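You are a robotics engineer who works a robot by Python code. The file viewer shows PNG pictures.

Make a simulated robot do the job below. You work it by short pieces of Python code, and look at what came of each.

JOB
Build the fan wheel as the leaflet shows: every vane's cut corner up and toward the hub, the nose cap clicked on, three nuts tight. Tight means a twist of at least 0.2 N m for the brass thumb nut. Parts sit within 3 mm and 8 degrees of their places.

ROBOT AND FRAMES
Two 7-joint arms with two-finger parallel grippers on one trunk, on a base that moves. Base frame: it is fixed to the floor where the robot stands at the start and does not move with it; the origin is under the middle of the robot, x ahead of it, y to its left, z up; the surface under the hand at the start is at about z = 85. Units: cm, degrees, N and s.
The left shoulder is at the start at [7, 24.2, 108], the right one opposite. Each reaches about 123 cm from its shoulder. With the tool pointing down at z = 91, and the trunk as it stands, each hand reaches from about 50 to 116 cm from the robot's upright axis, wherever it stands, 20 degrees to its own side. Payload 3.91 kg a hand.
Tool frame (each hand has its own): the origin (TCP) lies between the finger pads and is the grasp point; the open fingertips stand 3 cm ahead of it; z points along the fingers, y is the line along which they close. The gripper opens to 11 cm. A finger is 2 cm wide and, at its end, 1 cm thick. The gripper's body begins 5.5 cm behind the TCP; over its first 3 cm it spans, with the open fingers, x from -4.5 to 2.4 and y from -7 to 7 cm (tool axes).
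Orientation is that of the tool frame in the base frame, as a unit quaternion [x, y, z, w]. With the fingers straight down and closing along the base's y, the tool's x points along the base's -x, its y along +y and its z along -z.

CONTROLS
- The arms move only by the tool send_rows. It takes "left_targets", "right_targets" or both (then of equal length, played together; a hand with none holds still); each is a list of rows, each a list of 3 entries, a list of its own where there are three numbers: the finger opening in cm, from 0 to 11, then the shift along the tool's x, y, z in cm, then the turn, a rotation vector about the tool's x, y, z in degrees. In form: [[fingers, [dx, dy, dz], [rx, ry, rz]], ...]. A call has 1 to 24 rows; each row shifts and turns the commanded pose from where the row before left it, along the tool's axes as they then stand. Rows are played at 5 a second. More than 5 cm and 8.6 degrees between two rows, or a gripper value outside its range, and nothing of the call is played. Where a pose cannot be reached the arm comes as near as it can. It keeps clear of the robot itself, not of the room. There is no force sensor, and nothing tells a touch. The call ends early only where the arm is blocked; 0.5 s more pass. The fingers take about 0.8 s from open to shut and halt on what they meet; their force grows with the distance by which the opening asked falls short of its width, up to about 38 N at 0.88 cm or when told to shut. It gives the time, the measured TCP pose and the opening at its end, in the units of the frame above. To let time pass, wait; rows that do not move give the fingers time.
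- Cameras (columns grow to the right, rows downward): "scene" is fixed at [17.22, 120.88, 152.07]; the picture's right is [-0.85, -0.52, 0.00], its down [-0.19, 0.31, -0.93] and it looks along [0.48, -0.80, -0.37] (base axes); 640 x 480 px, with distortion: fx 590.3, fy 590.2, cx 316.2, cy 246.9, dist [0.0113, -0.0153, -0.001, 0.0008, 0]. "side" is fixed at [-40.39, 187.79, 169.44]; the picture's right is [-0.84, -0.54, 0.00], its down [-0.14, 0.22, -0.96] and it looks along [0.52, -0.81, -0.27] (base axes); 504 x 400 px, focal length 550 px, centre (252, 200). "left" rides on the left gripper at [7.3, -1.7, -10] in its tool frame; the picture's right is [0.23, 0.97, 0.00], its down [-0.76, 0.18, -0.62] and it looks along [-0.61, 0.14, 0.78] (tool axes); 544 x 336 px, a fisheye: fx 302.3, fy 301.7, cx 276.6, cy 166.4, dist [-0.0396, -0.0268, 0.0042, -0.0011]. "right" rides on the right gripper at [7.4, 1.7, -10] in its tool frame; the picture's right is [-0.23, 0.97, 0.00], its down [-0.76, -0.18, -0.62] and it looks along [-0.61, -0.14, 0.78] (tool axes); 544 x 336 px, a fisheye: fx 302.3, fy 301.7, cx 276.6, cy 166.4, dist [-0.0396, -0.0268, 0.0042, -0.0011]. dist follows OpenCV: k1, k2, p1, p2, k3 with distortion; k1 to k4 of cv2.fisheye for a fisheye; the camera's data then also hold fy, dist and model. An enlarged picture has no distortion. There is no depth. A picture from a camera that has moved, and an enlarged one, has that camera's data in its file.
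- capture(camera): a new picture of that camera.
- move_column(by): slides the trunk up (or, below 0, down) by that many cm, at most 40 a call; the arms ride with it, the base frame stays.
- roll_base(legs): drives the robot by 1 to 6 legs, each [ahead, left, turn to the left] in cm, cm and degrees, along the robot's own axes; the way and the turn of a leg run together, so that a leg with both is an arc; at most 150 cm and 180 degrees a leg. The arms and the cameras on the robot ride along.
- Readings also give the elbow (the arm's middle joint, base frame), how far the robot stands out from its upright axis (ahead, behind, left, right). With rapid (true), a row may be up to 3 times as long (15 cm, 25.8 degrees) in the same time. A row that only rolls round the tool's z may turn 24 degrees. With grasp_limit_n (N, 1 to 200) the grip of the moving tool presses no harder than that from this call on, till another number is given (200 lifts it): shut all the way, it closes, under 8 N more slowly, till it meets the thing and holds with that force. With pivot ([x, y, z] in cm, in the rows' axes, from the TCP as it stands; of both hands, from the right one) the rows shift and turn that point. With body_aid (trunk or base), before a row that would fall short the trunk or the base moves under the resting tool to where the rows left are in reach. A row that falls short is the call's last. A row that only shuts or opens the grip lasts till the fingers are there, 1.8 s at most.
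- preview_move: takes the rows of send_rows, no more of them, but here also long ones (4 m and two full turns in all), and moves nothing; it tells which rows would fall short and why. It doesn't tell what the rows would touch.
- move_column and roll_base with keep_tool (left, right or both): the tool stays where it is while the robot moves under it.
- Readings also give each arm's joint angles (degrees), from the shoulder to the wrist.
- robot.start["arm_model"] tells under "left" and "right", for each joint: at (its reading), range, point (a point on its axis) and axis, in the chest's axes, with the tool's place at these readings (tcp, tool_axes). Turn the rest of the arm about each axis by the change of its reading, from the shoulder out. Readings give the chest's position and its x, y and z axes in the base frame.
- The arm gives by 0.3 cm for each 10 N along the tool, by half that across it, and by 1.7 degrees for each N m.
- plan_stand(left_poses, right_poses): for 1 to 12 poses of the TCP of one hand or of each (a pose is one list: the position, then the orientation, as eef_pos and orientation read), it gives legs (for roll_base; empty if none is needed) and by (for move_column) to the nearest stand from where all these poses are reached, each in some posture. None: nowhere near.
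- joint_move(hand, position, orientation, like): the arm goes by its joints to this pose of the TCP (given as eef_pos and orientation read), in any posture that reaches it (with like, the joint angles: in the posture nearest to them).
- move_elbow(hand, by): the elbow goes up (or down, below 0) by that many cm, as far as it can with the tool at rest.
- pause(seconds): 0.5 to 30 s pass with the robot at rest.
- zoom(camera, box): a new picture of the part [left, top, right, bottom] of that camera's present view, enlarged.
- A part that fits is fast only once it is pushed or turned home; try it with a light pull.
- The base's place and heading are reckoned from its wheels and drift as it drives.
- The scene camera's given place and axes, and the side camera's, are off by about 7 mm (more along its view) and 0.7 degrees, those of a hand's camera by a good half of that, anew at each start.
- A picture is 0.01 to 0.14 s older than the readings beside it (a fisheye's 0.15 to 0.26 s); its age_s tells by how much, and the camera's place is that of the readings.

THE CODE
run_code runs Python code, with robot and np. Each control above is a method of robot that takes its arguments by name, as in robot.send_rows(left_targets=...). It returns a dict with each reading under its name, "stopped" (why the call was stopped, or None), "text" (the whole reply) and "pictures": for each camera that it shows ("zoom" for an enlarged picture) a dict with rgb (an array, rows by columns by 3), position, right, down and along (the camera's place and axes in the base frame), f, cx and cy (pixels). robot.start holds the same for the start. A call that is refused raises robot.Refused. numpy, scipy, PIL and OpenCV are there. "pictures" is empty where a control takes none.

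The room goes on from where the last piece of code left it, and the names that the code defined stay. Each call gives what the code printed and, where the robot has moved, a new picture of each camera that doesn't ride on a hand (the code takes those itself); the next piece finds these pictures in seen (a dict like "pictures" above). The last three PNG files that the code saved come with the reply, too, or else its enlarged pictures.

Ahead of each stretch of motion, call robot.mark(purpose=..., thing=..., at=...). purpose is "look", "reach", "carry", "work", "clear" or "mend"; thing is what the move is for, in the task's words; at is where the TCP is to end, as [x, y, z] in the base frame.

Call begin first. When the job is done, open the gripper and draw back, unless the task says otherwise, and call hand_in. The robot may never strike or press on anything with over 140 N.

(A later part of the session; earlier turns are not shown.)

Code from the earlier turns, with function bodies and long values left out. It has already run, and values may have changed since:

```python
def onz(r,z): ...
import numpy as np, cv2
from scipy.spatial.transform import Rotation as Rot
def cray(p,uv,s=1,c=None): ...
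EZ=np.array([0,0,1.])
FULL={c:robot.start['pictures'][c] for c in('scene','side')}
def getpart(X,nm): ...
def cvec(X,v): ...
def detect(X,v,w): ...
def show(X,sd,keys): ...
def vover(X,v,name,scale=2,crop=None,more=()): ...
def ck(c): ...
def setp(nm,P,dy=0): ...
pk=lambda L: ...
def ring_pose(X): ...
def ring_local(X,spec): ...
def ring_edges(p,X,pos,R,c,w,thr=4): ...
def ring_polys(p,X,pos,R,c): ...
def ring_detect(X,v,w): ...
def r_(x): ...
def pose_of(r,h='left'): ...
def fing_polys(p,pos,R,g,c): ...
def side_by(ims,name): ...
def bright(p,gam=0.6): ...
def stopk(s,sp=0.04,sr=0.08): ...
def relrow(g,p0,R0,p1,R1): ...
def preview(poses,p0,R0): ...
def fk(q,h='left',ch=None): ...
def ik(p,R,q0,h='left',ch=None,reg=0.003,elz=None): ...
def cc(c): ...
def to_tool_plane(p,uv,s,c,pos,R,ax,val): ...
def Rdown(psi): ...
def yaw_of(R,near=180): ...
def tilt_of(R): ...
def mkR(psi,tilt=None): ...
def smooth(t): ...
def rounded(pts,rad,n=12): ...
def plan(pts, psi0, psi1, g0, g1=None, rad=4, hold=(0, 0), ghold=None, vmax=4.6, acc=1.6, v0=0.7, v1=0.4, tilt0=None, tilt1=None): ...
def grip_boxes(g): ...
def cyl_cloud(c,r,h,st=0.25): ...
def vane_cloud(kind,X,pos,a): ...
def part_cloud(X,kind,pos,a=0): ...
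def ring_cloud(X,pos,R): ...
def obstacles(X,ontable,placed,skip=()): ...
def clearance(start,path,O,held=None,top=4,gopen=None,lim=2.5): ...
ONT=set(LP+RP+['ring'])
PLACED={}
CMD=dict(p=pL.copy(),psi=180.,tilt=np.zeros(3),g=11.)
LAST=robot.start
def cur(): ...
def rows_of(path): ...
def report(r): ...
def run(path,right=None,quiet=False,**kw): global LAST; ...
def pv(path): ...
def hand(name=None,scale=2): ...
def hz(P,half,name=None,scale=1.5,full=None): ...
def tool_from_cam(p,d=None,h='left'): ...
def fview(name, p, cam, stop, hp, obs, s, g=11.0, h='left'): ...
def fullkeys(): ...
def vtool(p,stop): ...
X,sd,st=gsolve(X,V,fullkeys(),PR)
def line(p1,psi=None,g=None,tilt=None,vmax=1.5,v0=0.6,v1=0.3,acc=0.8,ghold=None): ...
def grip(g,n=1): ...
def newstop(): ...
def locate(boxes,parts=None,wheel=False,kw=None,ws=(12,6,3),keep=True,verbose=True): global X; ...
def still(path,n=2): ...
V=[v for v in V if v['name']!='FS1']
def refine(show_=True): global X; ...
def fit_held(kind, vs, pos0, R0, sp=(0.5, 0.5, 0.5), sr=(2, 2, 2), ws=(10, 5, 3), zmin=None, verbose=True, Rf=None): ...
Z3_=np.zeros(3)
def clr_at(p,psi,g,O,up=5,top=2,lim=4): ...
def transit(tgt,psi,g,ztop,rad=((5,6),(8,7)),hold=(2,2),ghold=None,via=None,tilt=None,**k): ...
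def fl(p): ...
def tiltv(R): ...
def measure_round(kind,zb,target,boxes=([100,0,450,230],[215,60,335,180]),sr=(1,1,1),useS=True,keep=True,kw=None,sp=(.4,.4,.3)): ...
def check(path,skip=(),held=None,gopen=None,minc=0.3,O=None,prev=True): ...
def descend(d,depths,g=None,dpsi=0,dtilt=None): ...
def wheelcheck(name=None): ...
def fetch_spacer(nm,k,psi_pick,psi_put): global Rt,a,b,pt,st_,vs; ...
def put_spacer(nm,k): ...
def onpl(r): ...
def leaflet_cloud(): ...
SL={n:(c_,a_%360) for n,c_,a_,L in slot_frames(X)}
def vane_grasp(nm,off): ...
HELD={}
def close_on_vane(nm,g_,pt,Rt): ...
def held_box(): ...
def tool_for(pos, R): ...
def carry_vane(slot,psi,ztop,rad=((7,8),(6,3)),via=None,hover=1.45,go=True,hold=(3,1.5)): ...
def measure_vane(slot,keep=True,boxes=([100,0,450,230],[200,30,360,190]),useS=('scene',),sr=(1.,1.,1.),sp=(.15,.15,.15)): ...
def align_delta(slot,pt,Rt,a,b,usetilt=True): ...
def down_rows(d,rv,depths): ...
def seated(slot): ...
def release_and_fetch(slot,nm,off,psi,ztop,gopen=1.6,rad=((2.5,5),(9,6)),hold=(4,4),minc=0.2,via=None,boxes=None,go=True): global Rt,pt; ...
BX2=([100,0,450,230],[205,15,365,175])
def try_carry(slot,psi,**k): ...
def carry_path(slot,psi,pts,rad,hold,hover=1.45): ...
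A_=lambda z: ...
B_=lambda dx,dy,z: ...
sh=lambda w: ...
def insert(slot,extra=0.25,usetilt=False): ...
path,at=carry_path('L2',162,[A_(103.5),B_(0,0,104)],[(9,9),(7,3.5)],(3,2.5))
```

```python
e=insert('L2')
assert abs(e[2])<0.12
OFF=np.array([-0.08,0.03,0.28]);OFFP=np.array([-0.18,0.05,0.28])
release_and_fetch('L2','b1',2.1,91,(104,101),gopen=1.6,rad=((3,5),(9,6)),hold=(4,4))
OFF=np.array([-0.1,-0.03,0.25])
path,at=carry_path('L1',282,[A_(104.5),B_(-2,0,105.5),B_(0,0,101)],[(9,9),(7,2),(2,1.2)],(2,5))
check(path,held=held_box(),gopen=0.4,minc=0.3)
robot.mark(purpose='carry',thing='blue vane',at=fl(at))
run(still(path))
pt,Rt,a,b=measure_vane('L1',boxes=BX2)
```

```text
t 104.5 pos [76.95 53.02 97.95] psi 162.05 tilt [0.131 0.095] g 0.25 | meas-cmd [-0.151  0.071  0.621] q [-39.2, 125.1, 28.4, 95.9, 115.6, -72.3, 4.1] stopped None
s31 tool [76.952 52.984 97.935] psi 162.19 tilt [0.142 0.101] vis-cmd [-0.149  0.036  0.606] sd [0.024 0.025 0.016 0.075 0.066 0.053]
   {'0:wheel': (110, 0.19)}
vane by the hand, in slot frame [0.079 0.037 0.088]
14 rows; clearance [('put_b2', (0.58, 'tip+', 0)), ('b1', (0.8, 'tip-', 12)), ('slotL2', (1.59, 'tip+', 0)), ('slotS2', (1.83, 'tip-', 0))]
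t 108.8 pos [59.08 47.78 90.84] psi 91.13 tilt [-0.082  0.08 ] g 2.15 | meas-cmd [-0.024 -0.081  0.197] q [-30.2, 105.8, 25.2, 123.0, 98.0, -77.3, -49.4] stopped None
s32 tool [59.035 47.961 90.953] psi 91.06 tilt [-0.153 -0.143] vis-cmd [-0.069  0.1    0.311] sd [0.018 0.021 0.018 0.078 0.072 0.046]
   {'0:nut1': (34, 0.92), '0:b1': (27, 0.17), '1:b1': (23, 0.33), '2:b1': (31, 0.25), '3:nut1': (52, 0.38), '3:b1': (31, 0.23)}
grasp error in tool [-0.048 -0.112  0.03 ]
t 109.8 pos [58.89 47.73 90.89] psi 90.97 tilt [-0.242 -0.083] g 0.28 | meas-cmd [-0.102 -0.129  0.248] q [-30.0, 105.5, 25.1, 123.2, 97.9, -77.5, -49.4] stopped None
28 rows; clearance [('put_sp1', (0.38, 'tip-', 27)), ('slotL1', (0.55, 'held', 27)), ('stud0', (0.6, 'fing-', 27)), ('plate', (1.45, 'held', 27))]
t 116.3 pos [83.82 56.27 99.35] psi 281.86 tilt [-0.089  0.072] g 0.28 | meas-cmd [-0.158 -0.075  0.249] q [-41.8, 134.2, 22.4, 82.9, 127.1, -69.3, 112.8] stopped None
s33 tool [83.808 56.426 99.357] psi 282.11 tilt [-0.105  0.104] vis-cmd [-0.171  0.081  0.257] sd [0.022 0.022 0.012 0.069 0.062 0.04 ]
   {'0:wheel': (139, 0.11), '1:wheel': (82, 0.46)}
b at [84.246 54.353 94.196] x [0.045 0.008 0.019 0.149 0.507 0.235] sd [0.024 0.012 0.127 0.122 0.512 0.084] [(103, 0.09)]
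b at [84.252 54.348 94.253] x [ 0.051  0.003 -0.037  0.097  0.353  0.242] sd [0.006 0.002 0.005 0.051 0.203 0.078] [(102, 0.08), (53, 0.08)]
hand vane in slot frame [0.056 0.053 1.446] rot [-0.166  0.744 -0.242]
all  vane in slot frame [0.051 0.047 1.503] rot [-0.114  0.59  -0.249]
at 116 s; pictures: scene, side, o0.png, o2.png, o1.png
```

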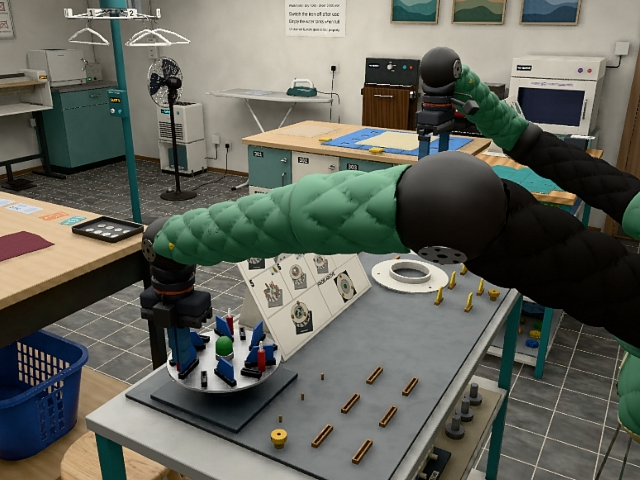

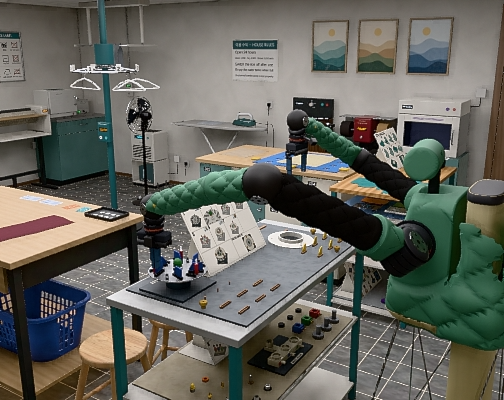

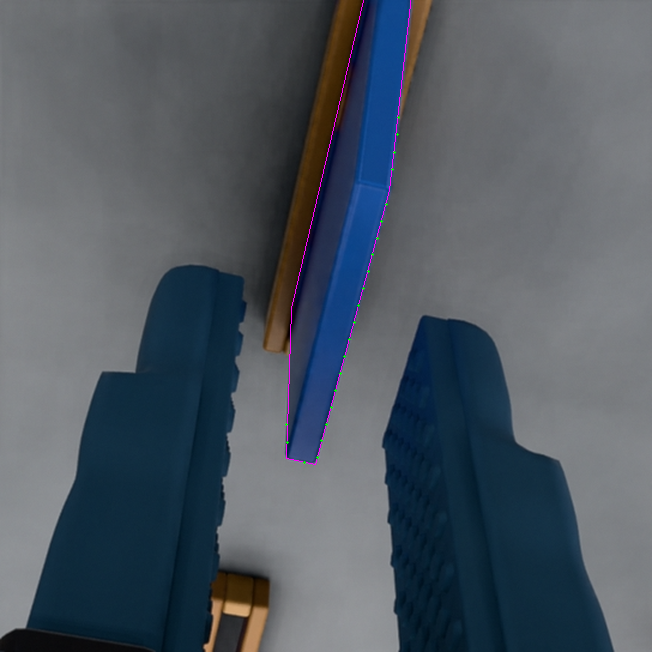

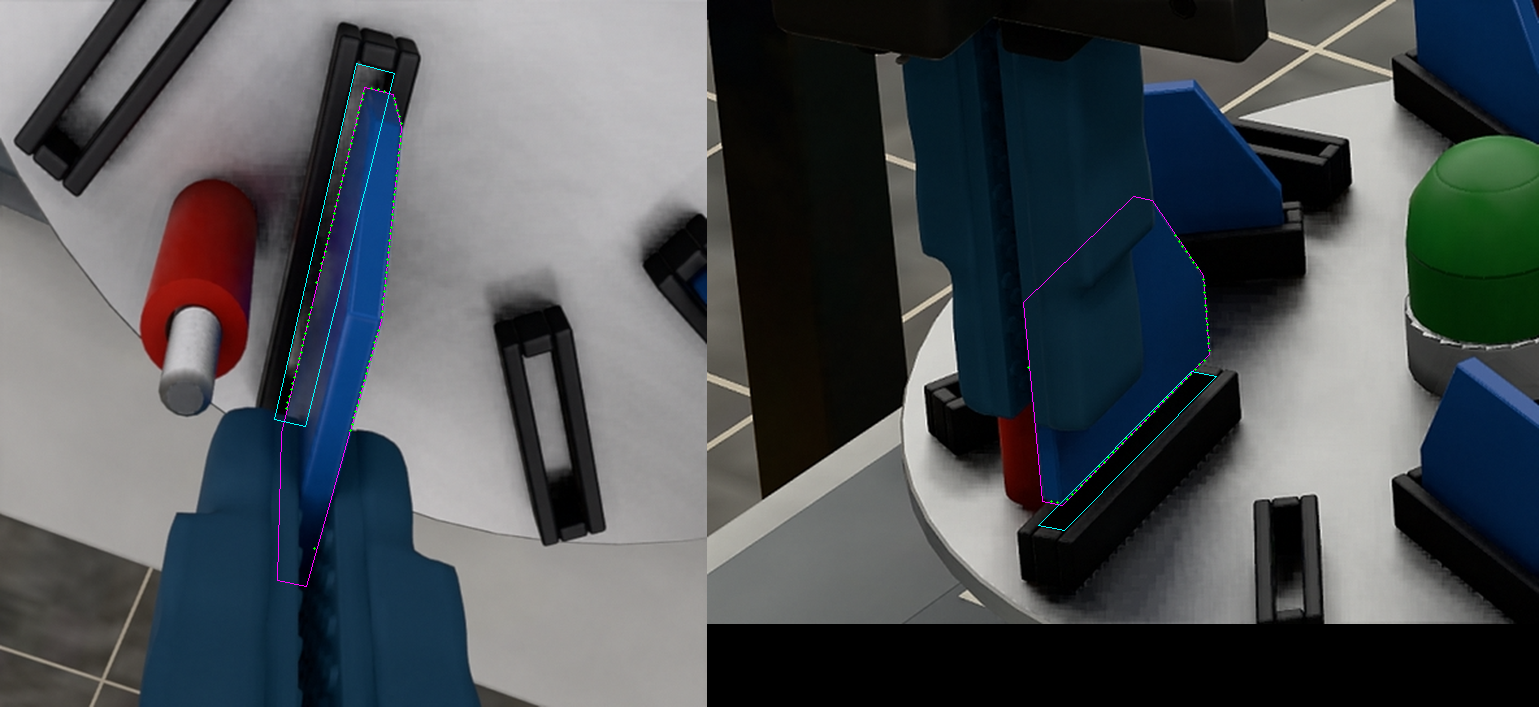

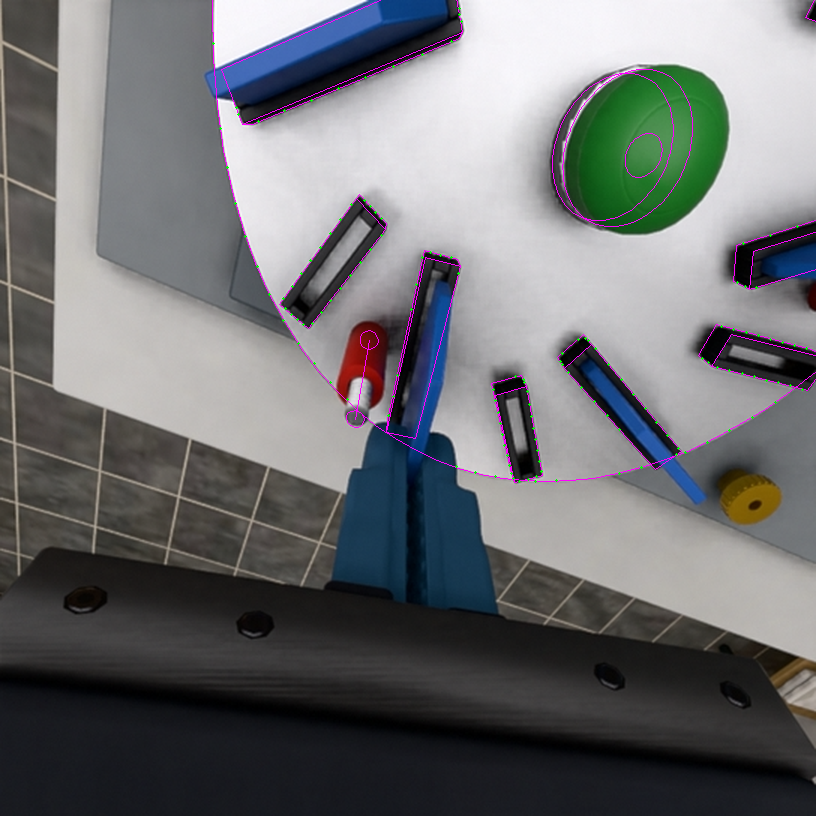

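```python
e=insert('L1')
PLACED['b1']=SL['L1']
def rel_rows(poses,p0,R0,g):
    rows=[]
    for p,R in poses: rows.append(relrow(g,p0,R0,np.array(p,float),R));p0,R0=np.array(p,float),R
    return rows
pR0=np.array([63.67,-7.4,123.0]);RR0=Rdown(180)
for via in([(83,56,106,282),(60,45,104,200),(55,20,102,120),(59.9,-9,95,91)],[(83,56,106,282),(52,48,102,220),(48,35,100,160),(55,10,100,110),(59.9,-9,95,91)],[(83,56,106,282),(50,55,100,220),(45,45,98,160),(55,10,100,110),(59.9,-9,95,91)]):
    Lr=rel_rows([(v[:3],Rdown(v[3])) for v in via],CMD['p'],mkR(CMD['psi'],CMD['tilt']),2)
    Rr=rel_rows([((50,-58,125),RR0)]*len(via),pR0,RR0,11)
    print(robot.preview_move(left_targets=Lr,right_targets=Rr)['text'])
sc=FULL['scene']
for uv,z in(((520,195),90),((545,300),60),((600,185),90)): print(onz(cray(sc,uv,1,cc('scene')),z))
```

```text
t 118.2 pos [83.93 56.35 97.82] psi 282.50 tilt [0.161 0.018] g 0.28 | meas-cmd [-0.096  0.046  0.472] q [-42.9, 134.2, 22.3, 83.0, 126.7, -68.2, 113.4] stopped None
s34 tool [83.897 56.322 97.899] psi 282.32 tilt [0.13  0.071] vis-cmd [-0.13   0.018  0.55 ] sd [0.022 0.023 0.016 0.074 0.065 0.047]
   {'0:wheel': (127, 0.2)}
vane by the hand, in slot frame [-0.05  -0.033  0.036]
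left hand would fall short: row 4 (row 4: joint 1, 2 at its end (1 is at the shoulder); short by 11.8 cm and 11.0 degrees; another posture of the arm reaches the last pose; with body_aid the robot looks for a place from which the rows are in reach)
right hand would fall short: row 1, 2, 3, 4 (row 1: joint 1, 6 at its end (1 is at the shoulder); short by 3.8 cm and 0.0 degrees; another posture of the arm reaches the last pose; with body_aid the robot looks for a place from which the rows are in reach)
left hand would fall short: row 5 (row 5: joint 1, 2 at its end (1 is at the shoulder); short by 11.8 cm and 11.0 degrees; another posture of the arm reaches the last pose; with body_aid the robot looks for a place from which the rows are in reach)
right hand would fall short: row 1, 2, 3, 4, 5 (row 1: joint 1, 6 at its end (1 is at the shoulder); short by 3.8 cm and 0.0 degrees; another posture of the arm reaches the last pose; with body_aid the robot looks for a place from which the rows are in reach)
right hand would fall short: row 1, 2, 3, 4, 5 (row 1: joint 1, 6 at its end (1 is at the shoulder); short by 3.8 cm and 0.0 degrees; another posture of the arm reaches the last pose; with body_aid the robot looks for a place from which the rows are in reach)
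[  62.326 -101.736   90.   ]
[ 44.8  -80.04  60.  ]
[  38.54 -133.07   90.  ]
at 118 s; pictures: scene, side, w.png
```

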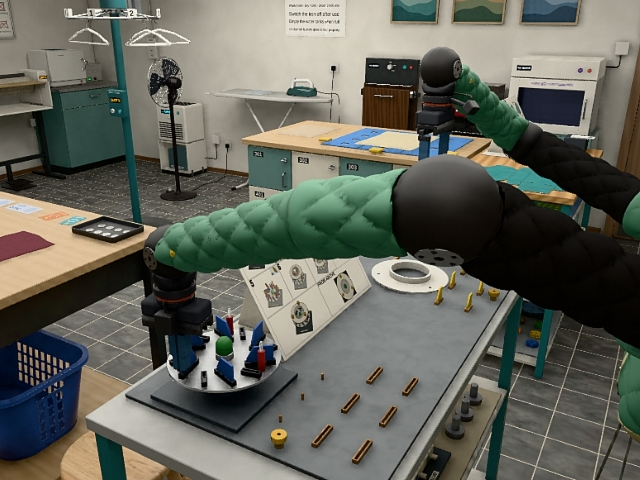

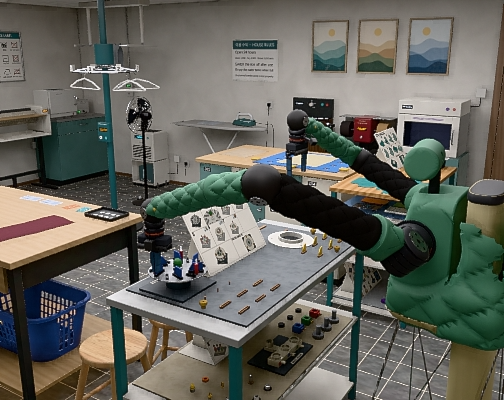

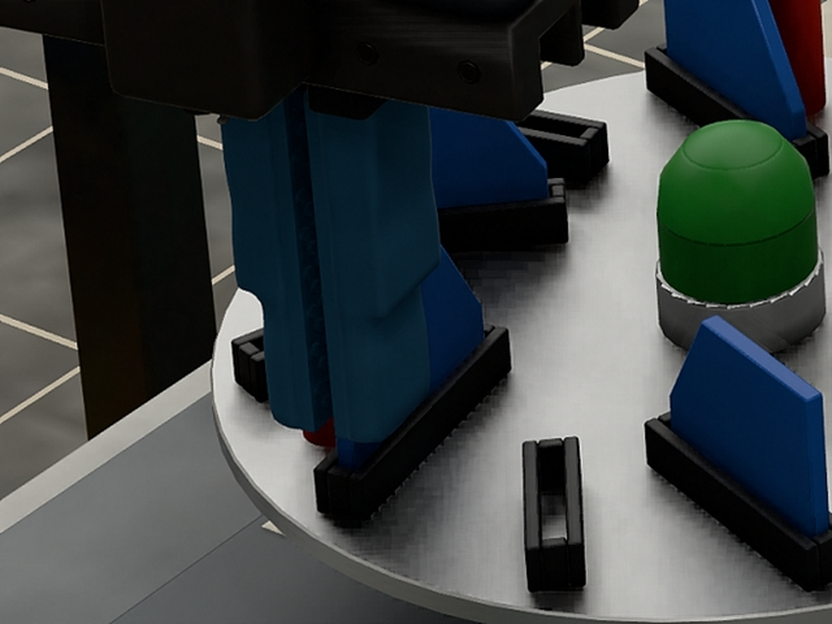

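```python
np.set_printoptions(precision=1)
qn=np.array(LAST['left_joint angles']);CH=np.array(LAST['chest position']);CA=np.array(LAST['chest axes']).T
print(fk(qn)[0],LAST['left_eef_pos'],fk(qn)[2][3],LAST['left_elbow'])
for S,psi in(((80,56,108),282),((68,52,110),230)):
  qs,e=ik(np.array(S,float),Rdown(psi),qn,reg=0.01)
  for E,elz in(((59.9,-9,103),125),((57,10,108),125)):
    qe,e2=ik(np.array(E,float),Rdown(91),np.array([110,20,-108,120,100,-75,5.]),elz=elz)
    print('from',qs,'to',qe,round(e,2),round(e2,2))
    for t in np.linspace(0,1,9):
        P,R,pts,_=fk(qs+(qe-qs)*t);print('   ',P,'tool z',np.round(R[:,2]*100),'elbow',pts[3])
np.set_printoptions(precision=3)
for tgt in((52,-55,118),(55,-55,116),(58,-56,115),(50,-52,112)):
    print(tgt,robot.preview_move(right_targets=rel_rows([(tgt,RR0)],pR0,RR0,11))['text'])
```

```text
[82.9 56.  98.8] [83.93, 56.35, 97.82] [ 35.8  61.9 134. ] [35.79, 62.3, 133.81]
from [-34.6 133.4  21.8  84.7 127.7 -75.3 113.1] to [109.7  21.8 -95.1 112.5 107.7 -85.2   0.2] 0.0 0.0
    [ 80.  56. 108.] tool z [   0.   -0. -100.] elbow [ 31.5  62.5 137.4]
    [ 69.1  70.6 107.5] tool z [  7. -11. -99.] elbow [ 18.2  71.  132.8]
    [62.1 74.9 99.6] tool z [ 11. -29. -95.] elbow [ 10.3  76.4 122.1]
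    [62.3 68.8 90.4] tool z [ 11. -49. -87.] elbow [ 10.2  78.3 109.2]
    [67.4 54.4 86. ] tool z [  4. -63. -78.] elbow [17.7 76.5 98.9]
    [72.1 35.4 88.4] tool z [ -9. -66. -74.] elbow [30.2 71.3 94.9]
    [72.  16.1 94.9] tool z [-20. -56. -80.] elbow [43.4 63.2 98.8]
    [ 66.7   0.4 100.7] tool z [-18. -32. -93.] elbow [ 53.   52.8 109.9]
    [ 59.9  -9.  103. ] tool z [   0.   -0. -100.] elbow [ 55.7  40.8 125. ]
from [-34.6 133.4  21.8  84.7 127.7 -75.3 113.1] to [114.3  43.4 -94.  124.1 111.7 -90.7  -8.7] 0.0 0.0
    [ 80.  56. 108.] tool z [   0.   -0. -100.] elbow [ 31.5  62.5 137.4]
    [ 69.1  68.3 109.7] tool z [   5.   -8. -100.] elbow [ 18.5  69.7 135. ]
    [ 61.3  72.6 104.9] tool z [  8. -23. -97.] elbow [  9.8  74.8 127. ]
    [59.1 68.8 98.2] tool z [  9. -39. -91.] elbow [  7.4  77.7 116.4]
    [61.4 58.5 94.3] tool z [  4. -53. -85.] elbow [ 11.6  78.2 107.1]
    [64.5 44.5 95.2] tool z [ -5. -57. -82.] elbow [ 20.8  76.3 102.3]
    [65.  29.8 99.7] tool z [-13. -49. -86.] elbow [ 31.8  72.2 103.9]
    [ 61.9  17.6 104.6] tool z [-12. -29. -95.] elbow [ 41.   66.1 112.1]
    [ 57.  10. 108.] tool z [   0.    0. -100.] elbow [ 45.2  58.6 125. ]
from [-22.5 121.4  24.6 103.5 117.8 -82.3  74.4] to [109.7  21.8 -95.1 112.5 107.7 -85.2   0.2] 0.01 0.0
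    [ 68.  52. 110.] tool z [  -0.    0. -100.] elbow [ 21.4  69.5 133.9]
    [ 62.3  61.  106.6] tool z [  5. -15. -99.] elbow [ 12.5  75.1 125.6]
    [60.3 62.2 99.8] tool z [  9. -34. -94.] elbow [  9.5  77.9 114.3]
    [62.6 55.6 93.9] tool z [  8. -51. -86.] elbow [ 13.2  77.8 103.4]
    [66.9 43.  91.9] tool z [  0. -61. -79.] elbow [22.3 74.8 96.2]
    [69.7 27.3 94.3] tool z [-10. -62. -78.] elbow [34.3 69.1 95. ]
    [68.8 11.5 98.8] tool z [-18. -51. -84.] elbow [ 45.8  61.2 100.3]
    [ 64.5  -1.3 102.1] tool z [-15. -29. -94.] elbow [ 53.6  51.6 111.2]
    [ 59.9  -9.  103. ] tool z [   0.   -0. -100.] elbow [ 55.7  40.8 125. ]
from [-22.5 121.4  24.6 103.5 117.8 -82.3  74.4] to [114.3  43.4 -94.  124.1 111.7 -90.7  -8.7] 0.01 0.0
    [ 68.  52. 110.] tool z [  -0.    0. -100.] elbow [ 21.4  69.5 133.9]
    [ 61.8  59.5 108.5] tool z [  4. -11. -99.] elbow [ 12.5  74.2 128.1]
    [ 58.3  61.  104.2] tool z [  7. -26. -96.] elbow [  8.4  77.1 119.3]
    [58.4 56.7 99.9] tool z [  6. -40. -92.] elbow [  9.6  78.3 110.3]
    [60.6 47.9 98.1] tool z [  2. -49. -87.] elbow [ 15.7  77.5 103.7]
    [62.6 36.7 99.3] tool z [ -5. -51. -86.] elbow [ 24.8  74.9 101.6]
    [ 62.4  25.3 102.5] tool z [-10. -43. -90.] elbow [ 34.4  70.8 104.8]
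    [ 60.1  15.9 105.8] tool z [ -9. -25. -96.] elbow [ 41.9  65.2 113.1]
    [ 57.  10. 108.] tool z [   0.    0. -100.] elbow [ 45.2  58.6 125. ]
(52, -55, 118) every row is in reach
(55, -55, 116) every row is in reach
(58, -56, 115) every row is in reach
(50, -52, 112) every row is in reach
at 118 s; pictures: scene, side
```

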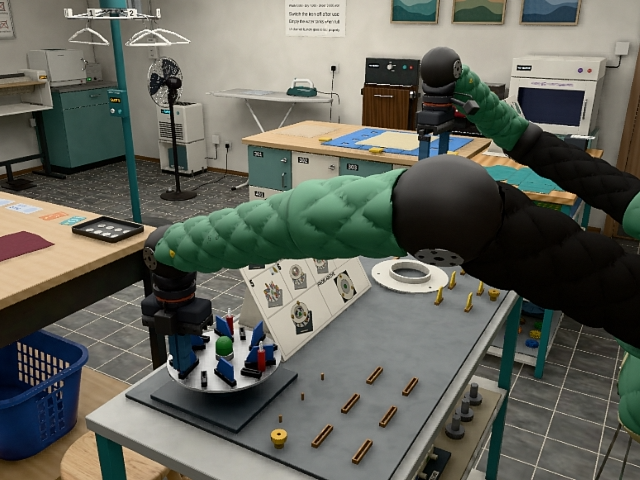

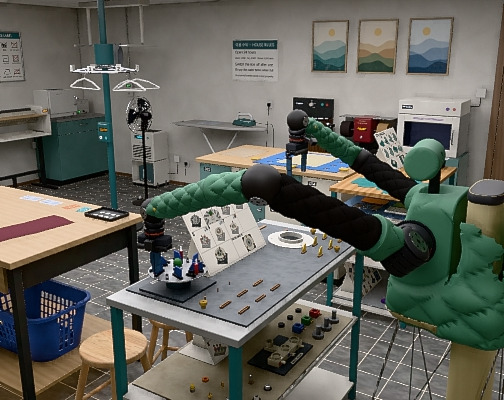

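```python
def right_rows(p0,p1,n):
    u=smooth(np.arange(n+1)/n);P=p0+(np.array(p1)-p0)*u[:,None]
    return [[11.,[float(v) for v in RR0.T@(P[i+1]-P[i])],[0.,0.,0.]] for i in range(n)]
OFF=np.array([-0.13,0.02,0.27])
robot.mark(purpose='clear',thing='blue vane',at=[57,50,110])
p0,a0,t0,g0=cur();run([(p0+0.25*EZ,a0,t0,0.),(p0+0.25*EZ,a0,t0,1.2)],quiet=True)
p0,a0,t0,g0=cur()
path=plan([p0,np.array([p0[0],p0[1],106.]),np.array([57,50,110.])],a0,170,g0,2.2,rad=[(5,8)],hold=(4,0),ghold=(6,1),tilt0=t0,tilt1=Z3_)
check(path,minc=0.2)
Rr=right_rows(pR0,(52,-57,117),len(path));print(max(np.linalg.norm(r_[1]) for r_ in Rr))
print(robot.preview_move(left_targets=rows_of(path),right_targets=Rr)['text'])
if max(np.linalg.norm(r_[1]) for r_ in Rr)<4.95:
    r=run(path,right=Rr);print(r['text'])
```

```text
17 rows; clearance [('put_sp1', (0.27, 'tip-', 0)), ('put_b1', (0.38, 'tip+', 0)), ('stud0', (0.58, 'fing-', 0)), ('slotL1', (1.58, 'tip-', 0))]
4.521815706041977
every row is in reach
t 124.0 pos [ 56.8   49.81 110.06] psi 169.79 tilt [0.238 0.094] g 2.17 | meas-cmd [-0.2  -0.19  0.06] q [-12.3, 106.2, 27.7, 118.9, 110.8, -94.7, 25.2] stopped None
t: 124.0
left_eef_pos: [56.8, 49.81, 110.06]
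left_orientation: [0.089, 0.996, 0.002, -0.001]
left_grip_width: 2.17
left_joint angles: [-12.3, 106.2, 27.7, 118.9, 110.8, -94.7, 25.2]
left_elbow: [13.75, 75.69, 124.19]
right_eef_pos: [51.71, -57.15, 117.23]
right_orientation: [0.0, 1.0, 0.0, -0.001]
right_grip_width: 11.02
right_joint angles: [153.8, 85.9, -122.4, 115.5, -71.9, 116.0, -147.4]
right_elbow: [11.82, -77.96, 113.5]
left joints allow a turn about the tool's z of: [200.0, -170.0]
right joints allow a turn about the tool's z of: [320.0, -20.0]
trunk travel left (down, up): [-52.5, 41.5]
robot x, y, heading: [0.13, -0.02, -0.2]
stands out: [62.6, 27.0, 85.1, 86.3]
chest position: [0.62, -0.02, 108.16]
chest axes: [[1.0, 0.0, -0.0051], [0.0, 1.0, 0.0003], [0.0051, -0.0003, 1.0]]
at 124 s; pictures: scene, side
```

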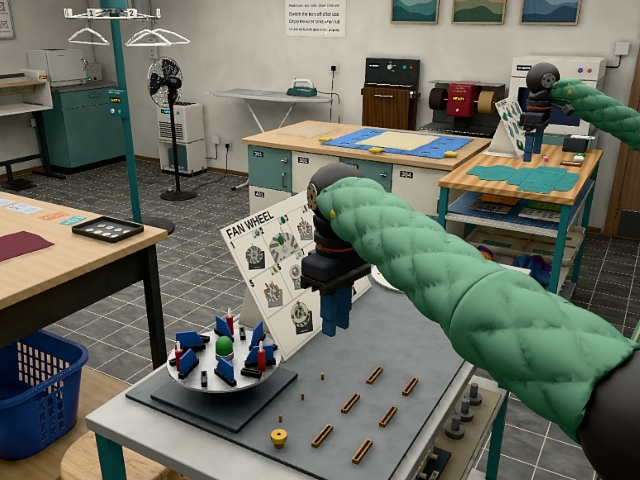

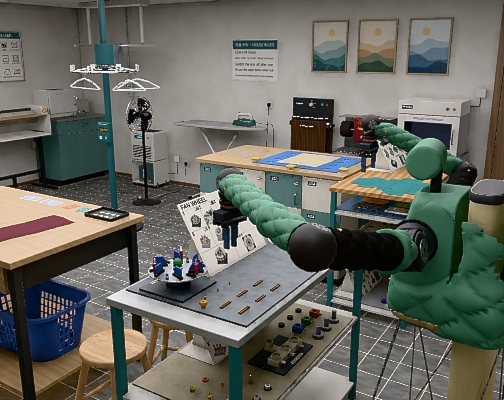

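```python
wheelcheck('w.png')
np.set_printoptions(precision=1)
qs=np.array(LAST['left_joint angles']);CH=np.array(LAST['chest position']);CA=np.array(LAST['chest axes']).T
for E in((55,25,108),(54,32,108),(53,20,105),(56,10,104),(56,-2,102)):
  for elz in(118,124,130):
    qe,e2=ik(np.array(E,float),Rdown(110),np.array([120,40,-118,120,100,-75,5.]),elz=elz)
    T=[fk(qs+(qe-qs)*t) for t in np.linspace(0,1,21)];P=np.array([t[0] for t in T])
    u=(P[-1]-P[0]);u/=np.linalg.norm(u);dev=np.linalg.norm(np.cross(P-P[0],u),axis=1).max()
    print(E,elz,qe,round(e2,2),'min z',P[:,2].min().round(1),'max x',P[:,0].max().round(1),'dev',dev.round(1),'tilt',round(max(np.degrees(np.arccos(-t[1][2,2])) for t in T)),'elbow min z',round(min(t[2][3][2] for t in T)))
np.set_printoptions(precision=3)
```

```text
wheel shift [np.float64(-0.0), np.float64(0.003), np.float64(0.013)] {'w:wheel': (186, 0.25)}
code60:10: RuntimeWarning: invalid value encountered in arccos
  print(E,elz,qe,round(e2,2),'min z',P[:,2].min().round(1),'max x',P[:,0].max().round(1),'dev',dev.round(1),'tilt',round(max(np.degrees(np.arccos(-t[1][2,2])) for t in T)),'elbow min z',round(min(t[2][3][2] for t in T)))
(55, 25, 108) 118 [108.6  61.4 -87.3 128.8 109.3 -99.   -0.9] 0.0 min z 103.1 max x 56.0 dev 7.4 tilt 17 elbow min z 105
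(55, 25, 108) 124 [ 123.3   60.7 -104.2  128.8  112.   -91.8   -3.6] 0.0 min z 102.8 max x 56.2 dev 7.5 tilt 20 elbow min z 106
(55, 25, 108) 130 [ 136.4   58.  -119.7  128.8  115.2  -84.7   -6.7] 0.0 min z 102.4 max x 56.7 dev 7.7 tilt 23 elbow min z 106
(54, 32, 108) 118 [115.7  69.4 -95.  129.2 109.4 -98.9  -9. ] 0.0 min z 103.8 max x 56.0 dev 7.2 tilt 14 elbow min z 107
(54, 32, 108) 124 [ 134.4   67.4 -116.4  129.2  112.1  -91.8  -11.7] 0.0 min z 103.1 max x 56.0 dev 7.5 tilt 18 elbow min z 108
(54, 32, 108) 130 [ 148.6   63.3 -133.4  129.2  115.2  -84.7  -14.9] 0.0 min z 102.3 max x 56.0 dev 7.8 tilt 21 elbow min z 108
(53, 20, 105) 118 [106.7  57.1 -87.9 132.3 107.8 -95.6   6.3] 0.0 min z 101.4 max x 56.0 dev 8.1 tilt 19 elbow min z 103
(53, 20, 105) 124 [ 119.4   56.4 -102.3  132.3  110.4  -88.5    3.8] 0.0 min z 101.4 max x 56.0 dev 7.9 tilt 21 elbow min z 104
(53, 20, 105) 130 [ 131.2   54.1 -115.9  132.3  113.3  -81.4    1. ] 0.0 min z 101.3 max x 56.0 dev 7.9 tilt 24 elbow min z 105
(56, 10, 104) 118 [102.9  44.2 -86.  126.9 105.4 -94.6  13.7] 0.0 min z 99.4 max x 58.8 dev 9.8 tilt 23 elbow min z 99
(56, 10, 104) 124 [112.5  44.  -96.8 126.9 108.5 -87.5  11.5] 0.0 min z 99.8 max x 59.0 dev 9.4 tilt 26 elbow min z 100
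(56, 10, 104) 130 [ 122.    42.5 -107.5  126.9  111.9  -80.3    8.8] 0.0 min z 100.1 max x 59.2 dev 9.1 tilt 29 elbow min z 101
(56, -2, 102) 118 [101.   30.2 -86.4 121.9 103.  -92.5  22.3] 0.0 min z 97.1 max x 61.7 dev 12.1 tilt 29 elbow min z 95
(56, -2, 102) 124 [108.9  30.1 -94.9 121.9 106.6 -85.3  20.4] 0.0 min z 97.9 max x 61.8 dev 11.4 tilt 32 elbow min z 96
(56, -2, 102) 130 [ 117.    29.  -103.4  121.9  110.5  -78.1   17.9] 0.0 min z 98.6 max x 62.0 dev 10.8 tilt 35 elbow min z 97
at 124 s; pictures: w.png
```

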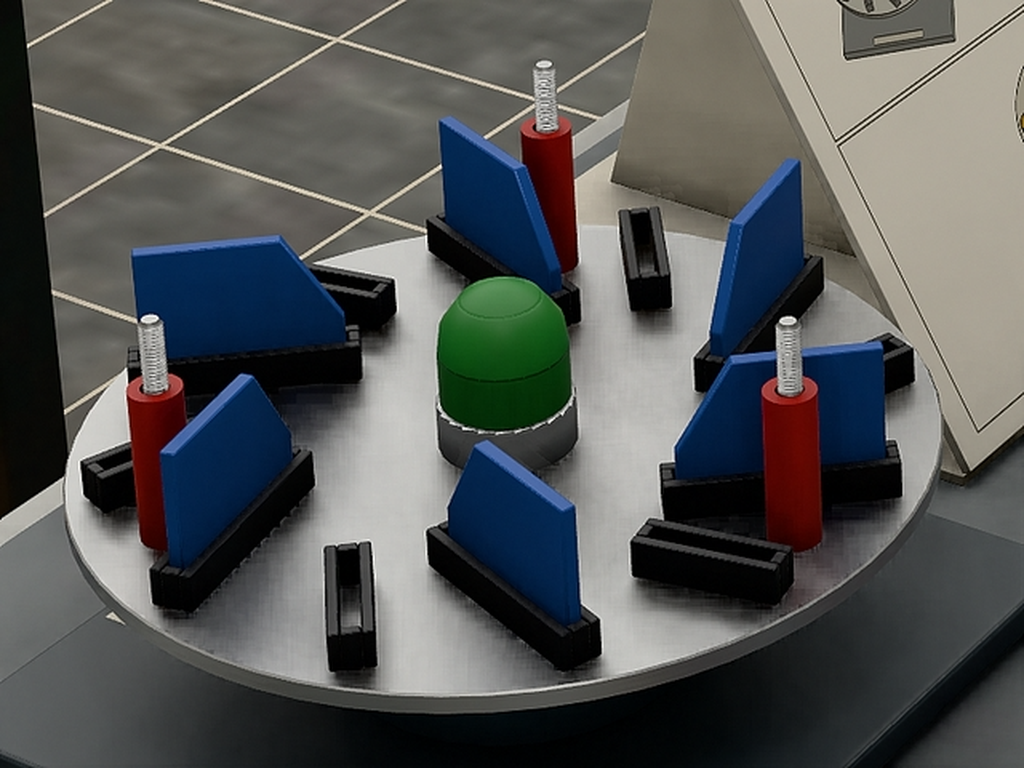

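```python
robot.mark(purpose='reach',thing='yellow vane',at=fl(vane_grasp('y1',0.2)))
E=np.array([53,20,105.]);qq=Rot.from_matrix(Rdown(110)).as_quat()
r=robot.joint_move(hand='left',position=fl(E),orientation=[float(v) for v in qq],like=[121.,56.,-104.,132.,111.,-87.,3.5])
LAST=r;CMD.update(p=E.copy(),psi=110.,tilt=Z3_.copy());print(r['text']);report(r)
```

```text
t: 133.3
left_eef_pos: [52.96, 19.96, 105.06]
left_orientation: [0.572, 0.82, 0.002, -0.001]
left_grip_width: 2.17
left_joint angles: [118.2, 56.7, -99.5, 133.3, 110.5, -90.1, 5.5]
left_elbow: [36.11, 67.4, 123.07]
right_eef_pos: [51.82, -57.27, 117.14]
right_orientation: [0.0, 1.0, 0.0, -0.001]
right_grip_width: 11.02
right_joint angles: [156.0, 85.8, -124.5, 115.5, -71.8, 115.9, -147.4]
right_elbow: [11.86, -77.96, 113.6]
trunk travel left (down, up): [-52.5, 41.5]
robot x, y, heading: [0.13, -0.02, -0.2]
stands out: [59.0, 27.0, 75.5, 86.5]
chest position: [0.84, -0.26, 108.02]
chest axes: [[1.0, 0.0, -0.0063], [0.0, 1.0, 0.0019], [0.0063, -0.0019, 1.0]]
t 133.3 pos [ 52.96  19.96 105.06] psi 110.20 tilt [ 0.254 -0.037] g 2.17 | meas-cmd [-0.04 -0.04  0.06] q [118.2, 56.7, -99.5, 133.3, 110.5, -90.1, 5.5] stopped None
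at 133 s; pictures: scene, side
```

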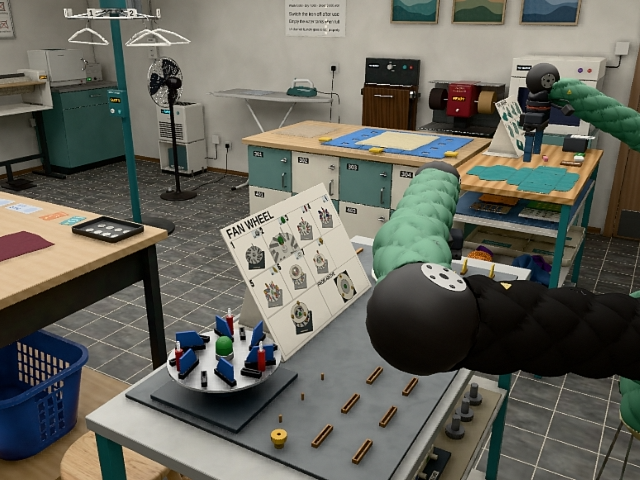

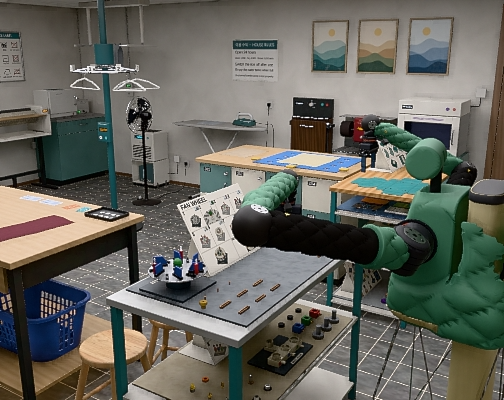

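```python
OFFP=np.array([-0.05,0.0,0.05]);OFF=OFFP.copy()
g_=vane_grasp('y1',0.2);psi=X['y1.a']+180;p0,a0,t0,g0=cur();T=g_-OFFP
path=plan([p0,T+[0,0,8],T],a0,psi,g0,2.6,rad=[(10,5)],hold=(0,4))
check(path)
r=run(still(path));print(r['left_elbow'])
BXP=[[130,0,420,230],[200,40,350,190],[0,0,220,200],[324,0,544,200]]
pt,Rt,vs=locate(BXP,ws=(16,10,5,3))
print('grasp error in tool',Rt.T@(g_-pt))
vover(X,vs[1],'o1.png',1.5);side_by([vover(X,vs[i],None,1.3) for i in(2,3)],'o2.png')
```

```text
12 rows; clearance [('y1', (1.1, 'tip-', 11))]
t 136.4 pos [59.94 -9.24 90.76] psi 90.97 tilt [-0.162 -0.001] g 2.55 | meas-cmd [-0.05  -0.054 -0.113] q [105.1, 20.9, -103.1, 115.6, 99.2, -76.9, 3.1] stopped None
[57.08, 40.32, 120.62]
s35 tool [59.982 -9.188 90.906] psi 91.02 tilt [-0.11 -0.09] vis-cmd [-0.008 -0.003  0.033] sd [0.019 0.023 0.014 0.076 0.072 0.066]
   {'0:y1': (20, 0.35), '0:y2': (28, 0.06), '1:y1': (19, 0.52), '2:y1': (22, 0.39), '2:y2': (26, 0.15), '2:nut2': (17, 0.87), '3:y1': (22, 0.4)}
grasp error in tool [ 0.003 -0.042 -0.017]
at 136 s; pictures: scene, side, o1.png, o2.png
```

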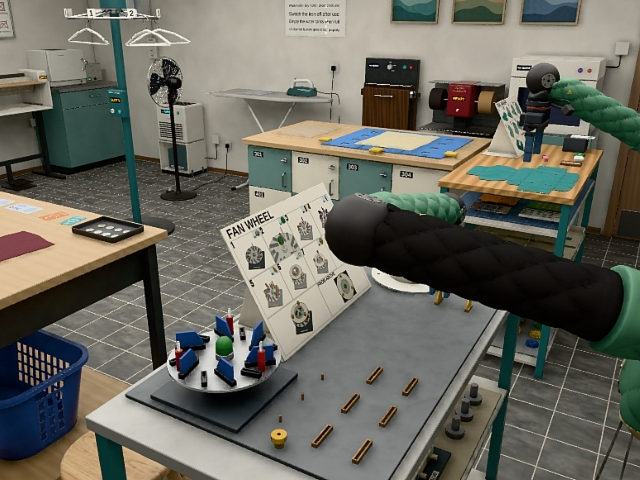

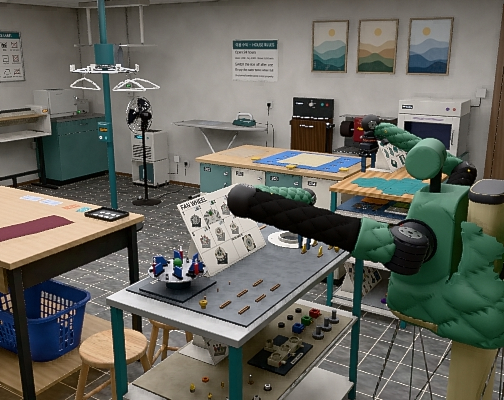

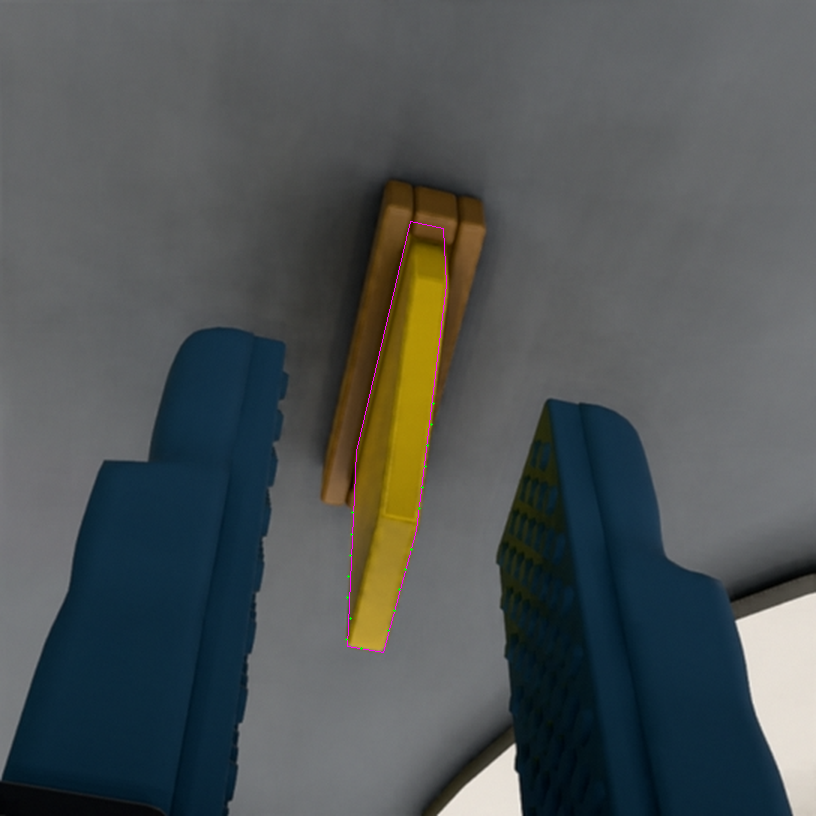

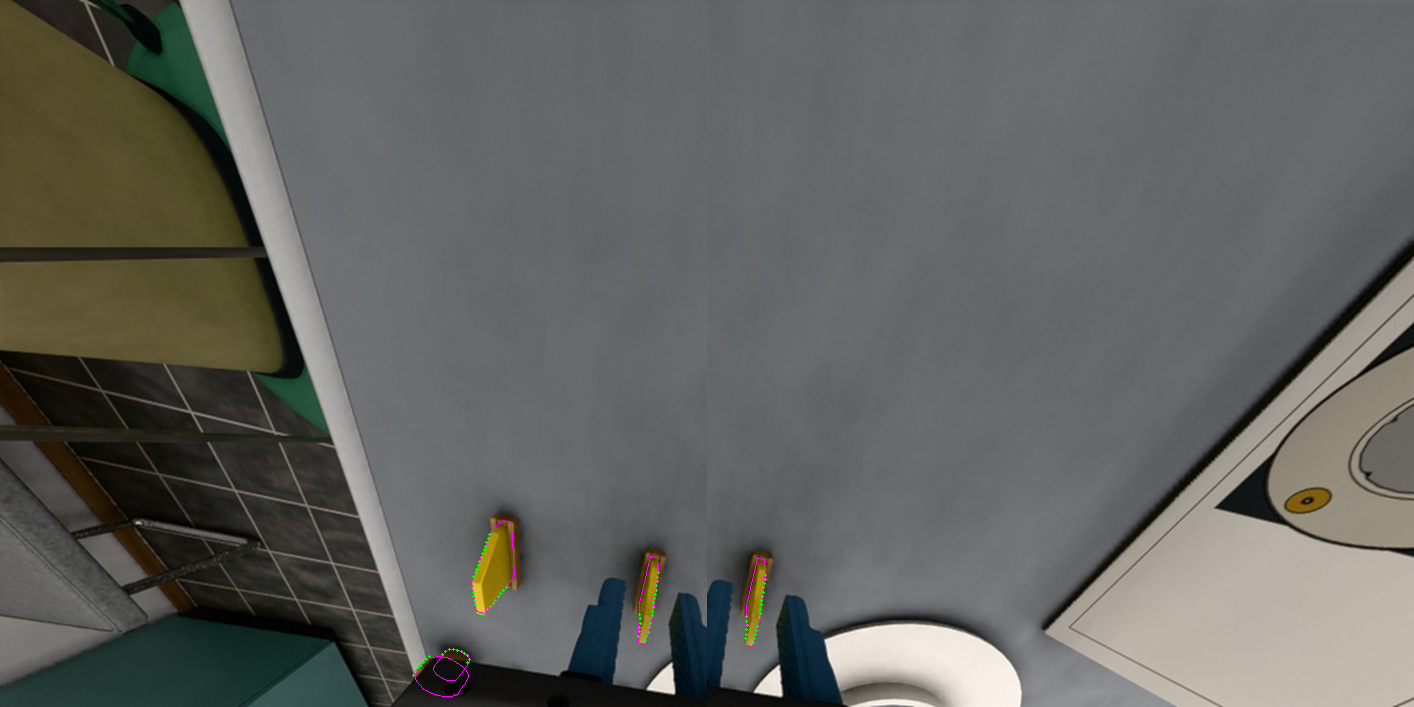

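```python
def check2(path,held=None,gopen=None,minc=0.25,minmid=1.5,n0=3,n1=4):
    check(path,held=held,gopen=gopen,minc=minc)
    sh=lambda w:(w[0]+OFF,)+tuple(w[1:])
    c=clearance(sh(path[n0-1]),[sh(w) for w in path[n0:-n1]],obstacles(X,ONT,PLACED),held=held,gopen=gopen);print('   mid',c)
    assert not c or c[0][1][0]>=minmid,'too close on the way'
def slow_end(path): return path[:-1]+[tuple((x+y)/2 for x,y in zip(path[-2],path[-1])),path[-1]]
close_on_vane('y1',g_,pt,Rt)
OFF=np.array([0.0,-0.03,0.0])
path,at=carry_path('S3',72,[A_(100),B_(-1,-3,106),B_(0,0,101.5)],[(6,12),(12,2.5),(2,1.5)],(3,6))
check2(path,held=held_box(),gopen=0.4)
robot.mark(purpose='carry',thing='yellow vane',at=fl(at))
r=run(still(path));print(r['left_elbow'])
BXY=([100,0,450,230],[210,60,345,195])
pt,Rt,a,b=measure_vane('S3',boxes=BXY)
```

```text
t 137.6 pos [59.94 -9.29 90.75] psi 90.97 tilt [-0.083  0.242] g 0.29 | meas-cmd [-0.009 -0.103 -0.123] q [105.1, 20.9, -103.0, 115.6, 99.4, -77.0, 3.0] stopped None
18 rows; clearance [('slotS3', (0.55, 'held', 17)), ('plate', (1.45, 'held', 17)), ('put_b5', (1.6, 'tip+', 17)), ('slotL4', (1.78, 'held', 17))]
   mid []
t 141.7 pos [75.65 41.34 99.27] psi 72.34 tilt [-0.068  0.093] g 0.29 | meas-cmd [-0.153 -0.136 -0.034] q [107.6, 62.3, -101.2, 102.5, 98.8, -92.4, -68.2] stopped None
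[33.81, 70.82, 115.99]
s36 tool [75.748 41.562 99.263] psi 72.34 tilt [-0.114  0.16 ] vis-cmd [-0.055  0.086 -0.04 ] sd [0.021 0.024 0.012 0.071 0.058 0.043]
   {'0:wheel': (129, 0.13), '1:wheel': (43, 0.28)}
y at [75.777 41.809 94.193] x [ 0.045 -0.029 -0.033  0.412 -0.727  0.665] sd [0.051 0.013 0.135 0.189 0.891 0.291] [(51, 0.19)]
y at [75.769 41.745 94.028] x [-0.019 -0.017  0.132  0.372 -0.709  1.144] sd [0.012 0.005 0.018 0.122 0.677 0.196] [(51, 0.25), (19, 0.11)]
hand vane in slot frame [-0.135 -0.136  1.442] rot [-0.615 -0.773 -0.467]
all  vane in slot frame [-0.071 -0.125  1.278] rot [-0.574 -0.755 -0.945]
at 142 s; pictures: scene, side, o2.png, o1.png
```

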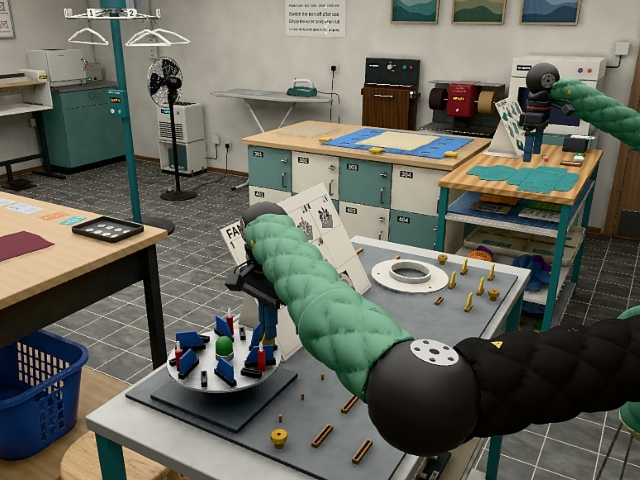

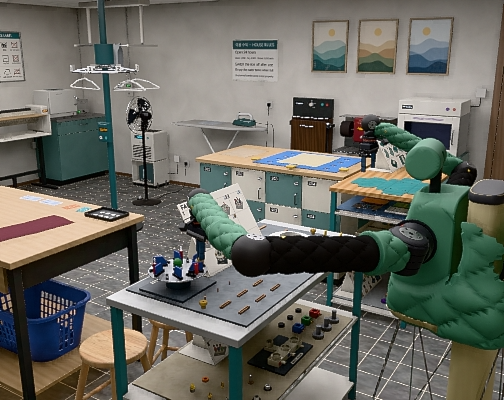

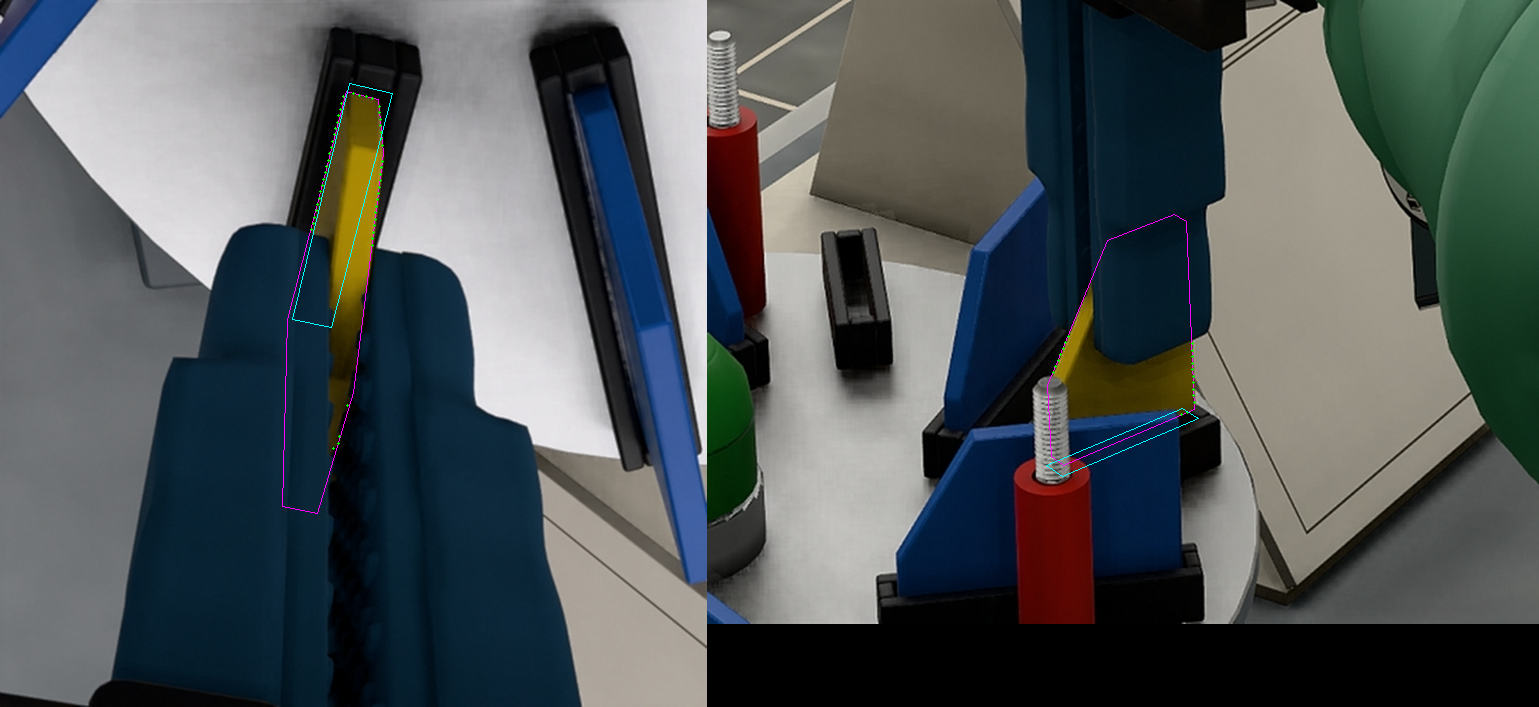

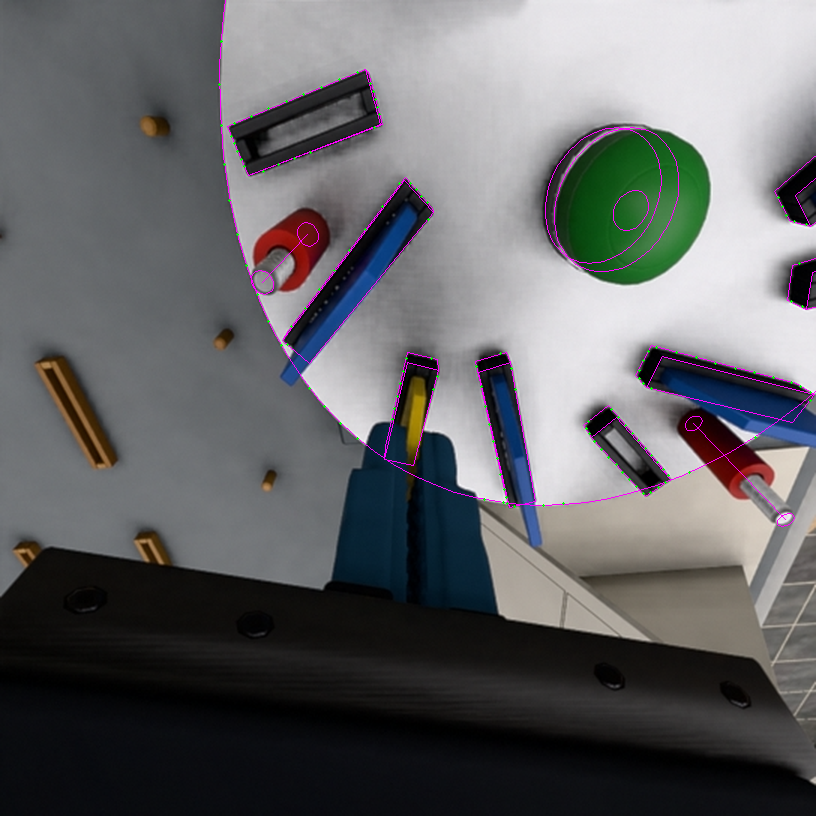

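```python
vp=[v for v in V if v['name']=='s35_1'][0];pos,R=getpart(X,'y1')
def inv(uv,ax,val): return to_tool_plane(vp['p'],uv,1.5,cvec(X,vp),pos,R,ax,val)
print('top outer',inv((366,650),2,3.9),'top inner',inv((400,519),2,3.9),'cut low',inv((429,279),0,-1.453),inv((429,279),2,1.6))
vb=[v for v in V if v['name']=='s16_1'][0];posb,Rb_=getpart(X,'b5')
invb=lambda uv,ax,val:to_tool_plane(vb['p'],uv,1.6,cvec(X,vb),posb,Rb_,ax,val)
print('blue: top outer',invb((391,744),2,3.9),'top inner',invb((476,423),2,3.9),'cut low',invb((505,163),0,-2.453))
print({k:round(X[k],3) for k in('yL','ycx','ycz','bL','bcx','bcz','vH','vT')},HELD)
```

```text
top outer [1.482 0.009 3.9  ] top inner [-0.11   0.003  3.9  ] cut low [-1.453  0.005  1.406] [-1.534 -0.017  1.6  ]
blue: top outer [2.479 0.016 3.9  ] top inner [-1.07  0.    3.9 ] cut low [-2.453 -0.005  1.518]
{'yL': np.float64(2.935), 'ycx': np.float64(1.445), 'ycz': np.float64(1.487), 'bL': np.float64(4.919), 'bcx': np.float64(1.376), 'bcz': np.float64(1.605), 'vH': np.float64(3.912), 'vT': np.float64(0.369)} {'nm': 'y1', 'kind': 'y', 'p': array([ 0.213, -0.008,  5.103]), 'R': array([[-1.   ,  0.   , -0.002],
       [ 0.   ,  1.   ,  0.002],
       [ 0.002,  0.002, -1.   ]])}
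at 142 s; pictures: none, as the robot has not moved
```

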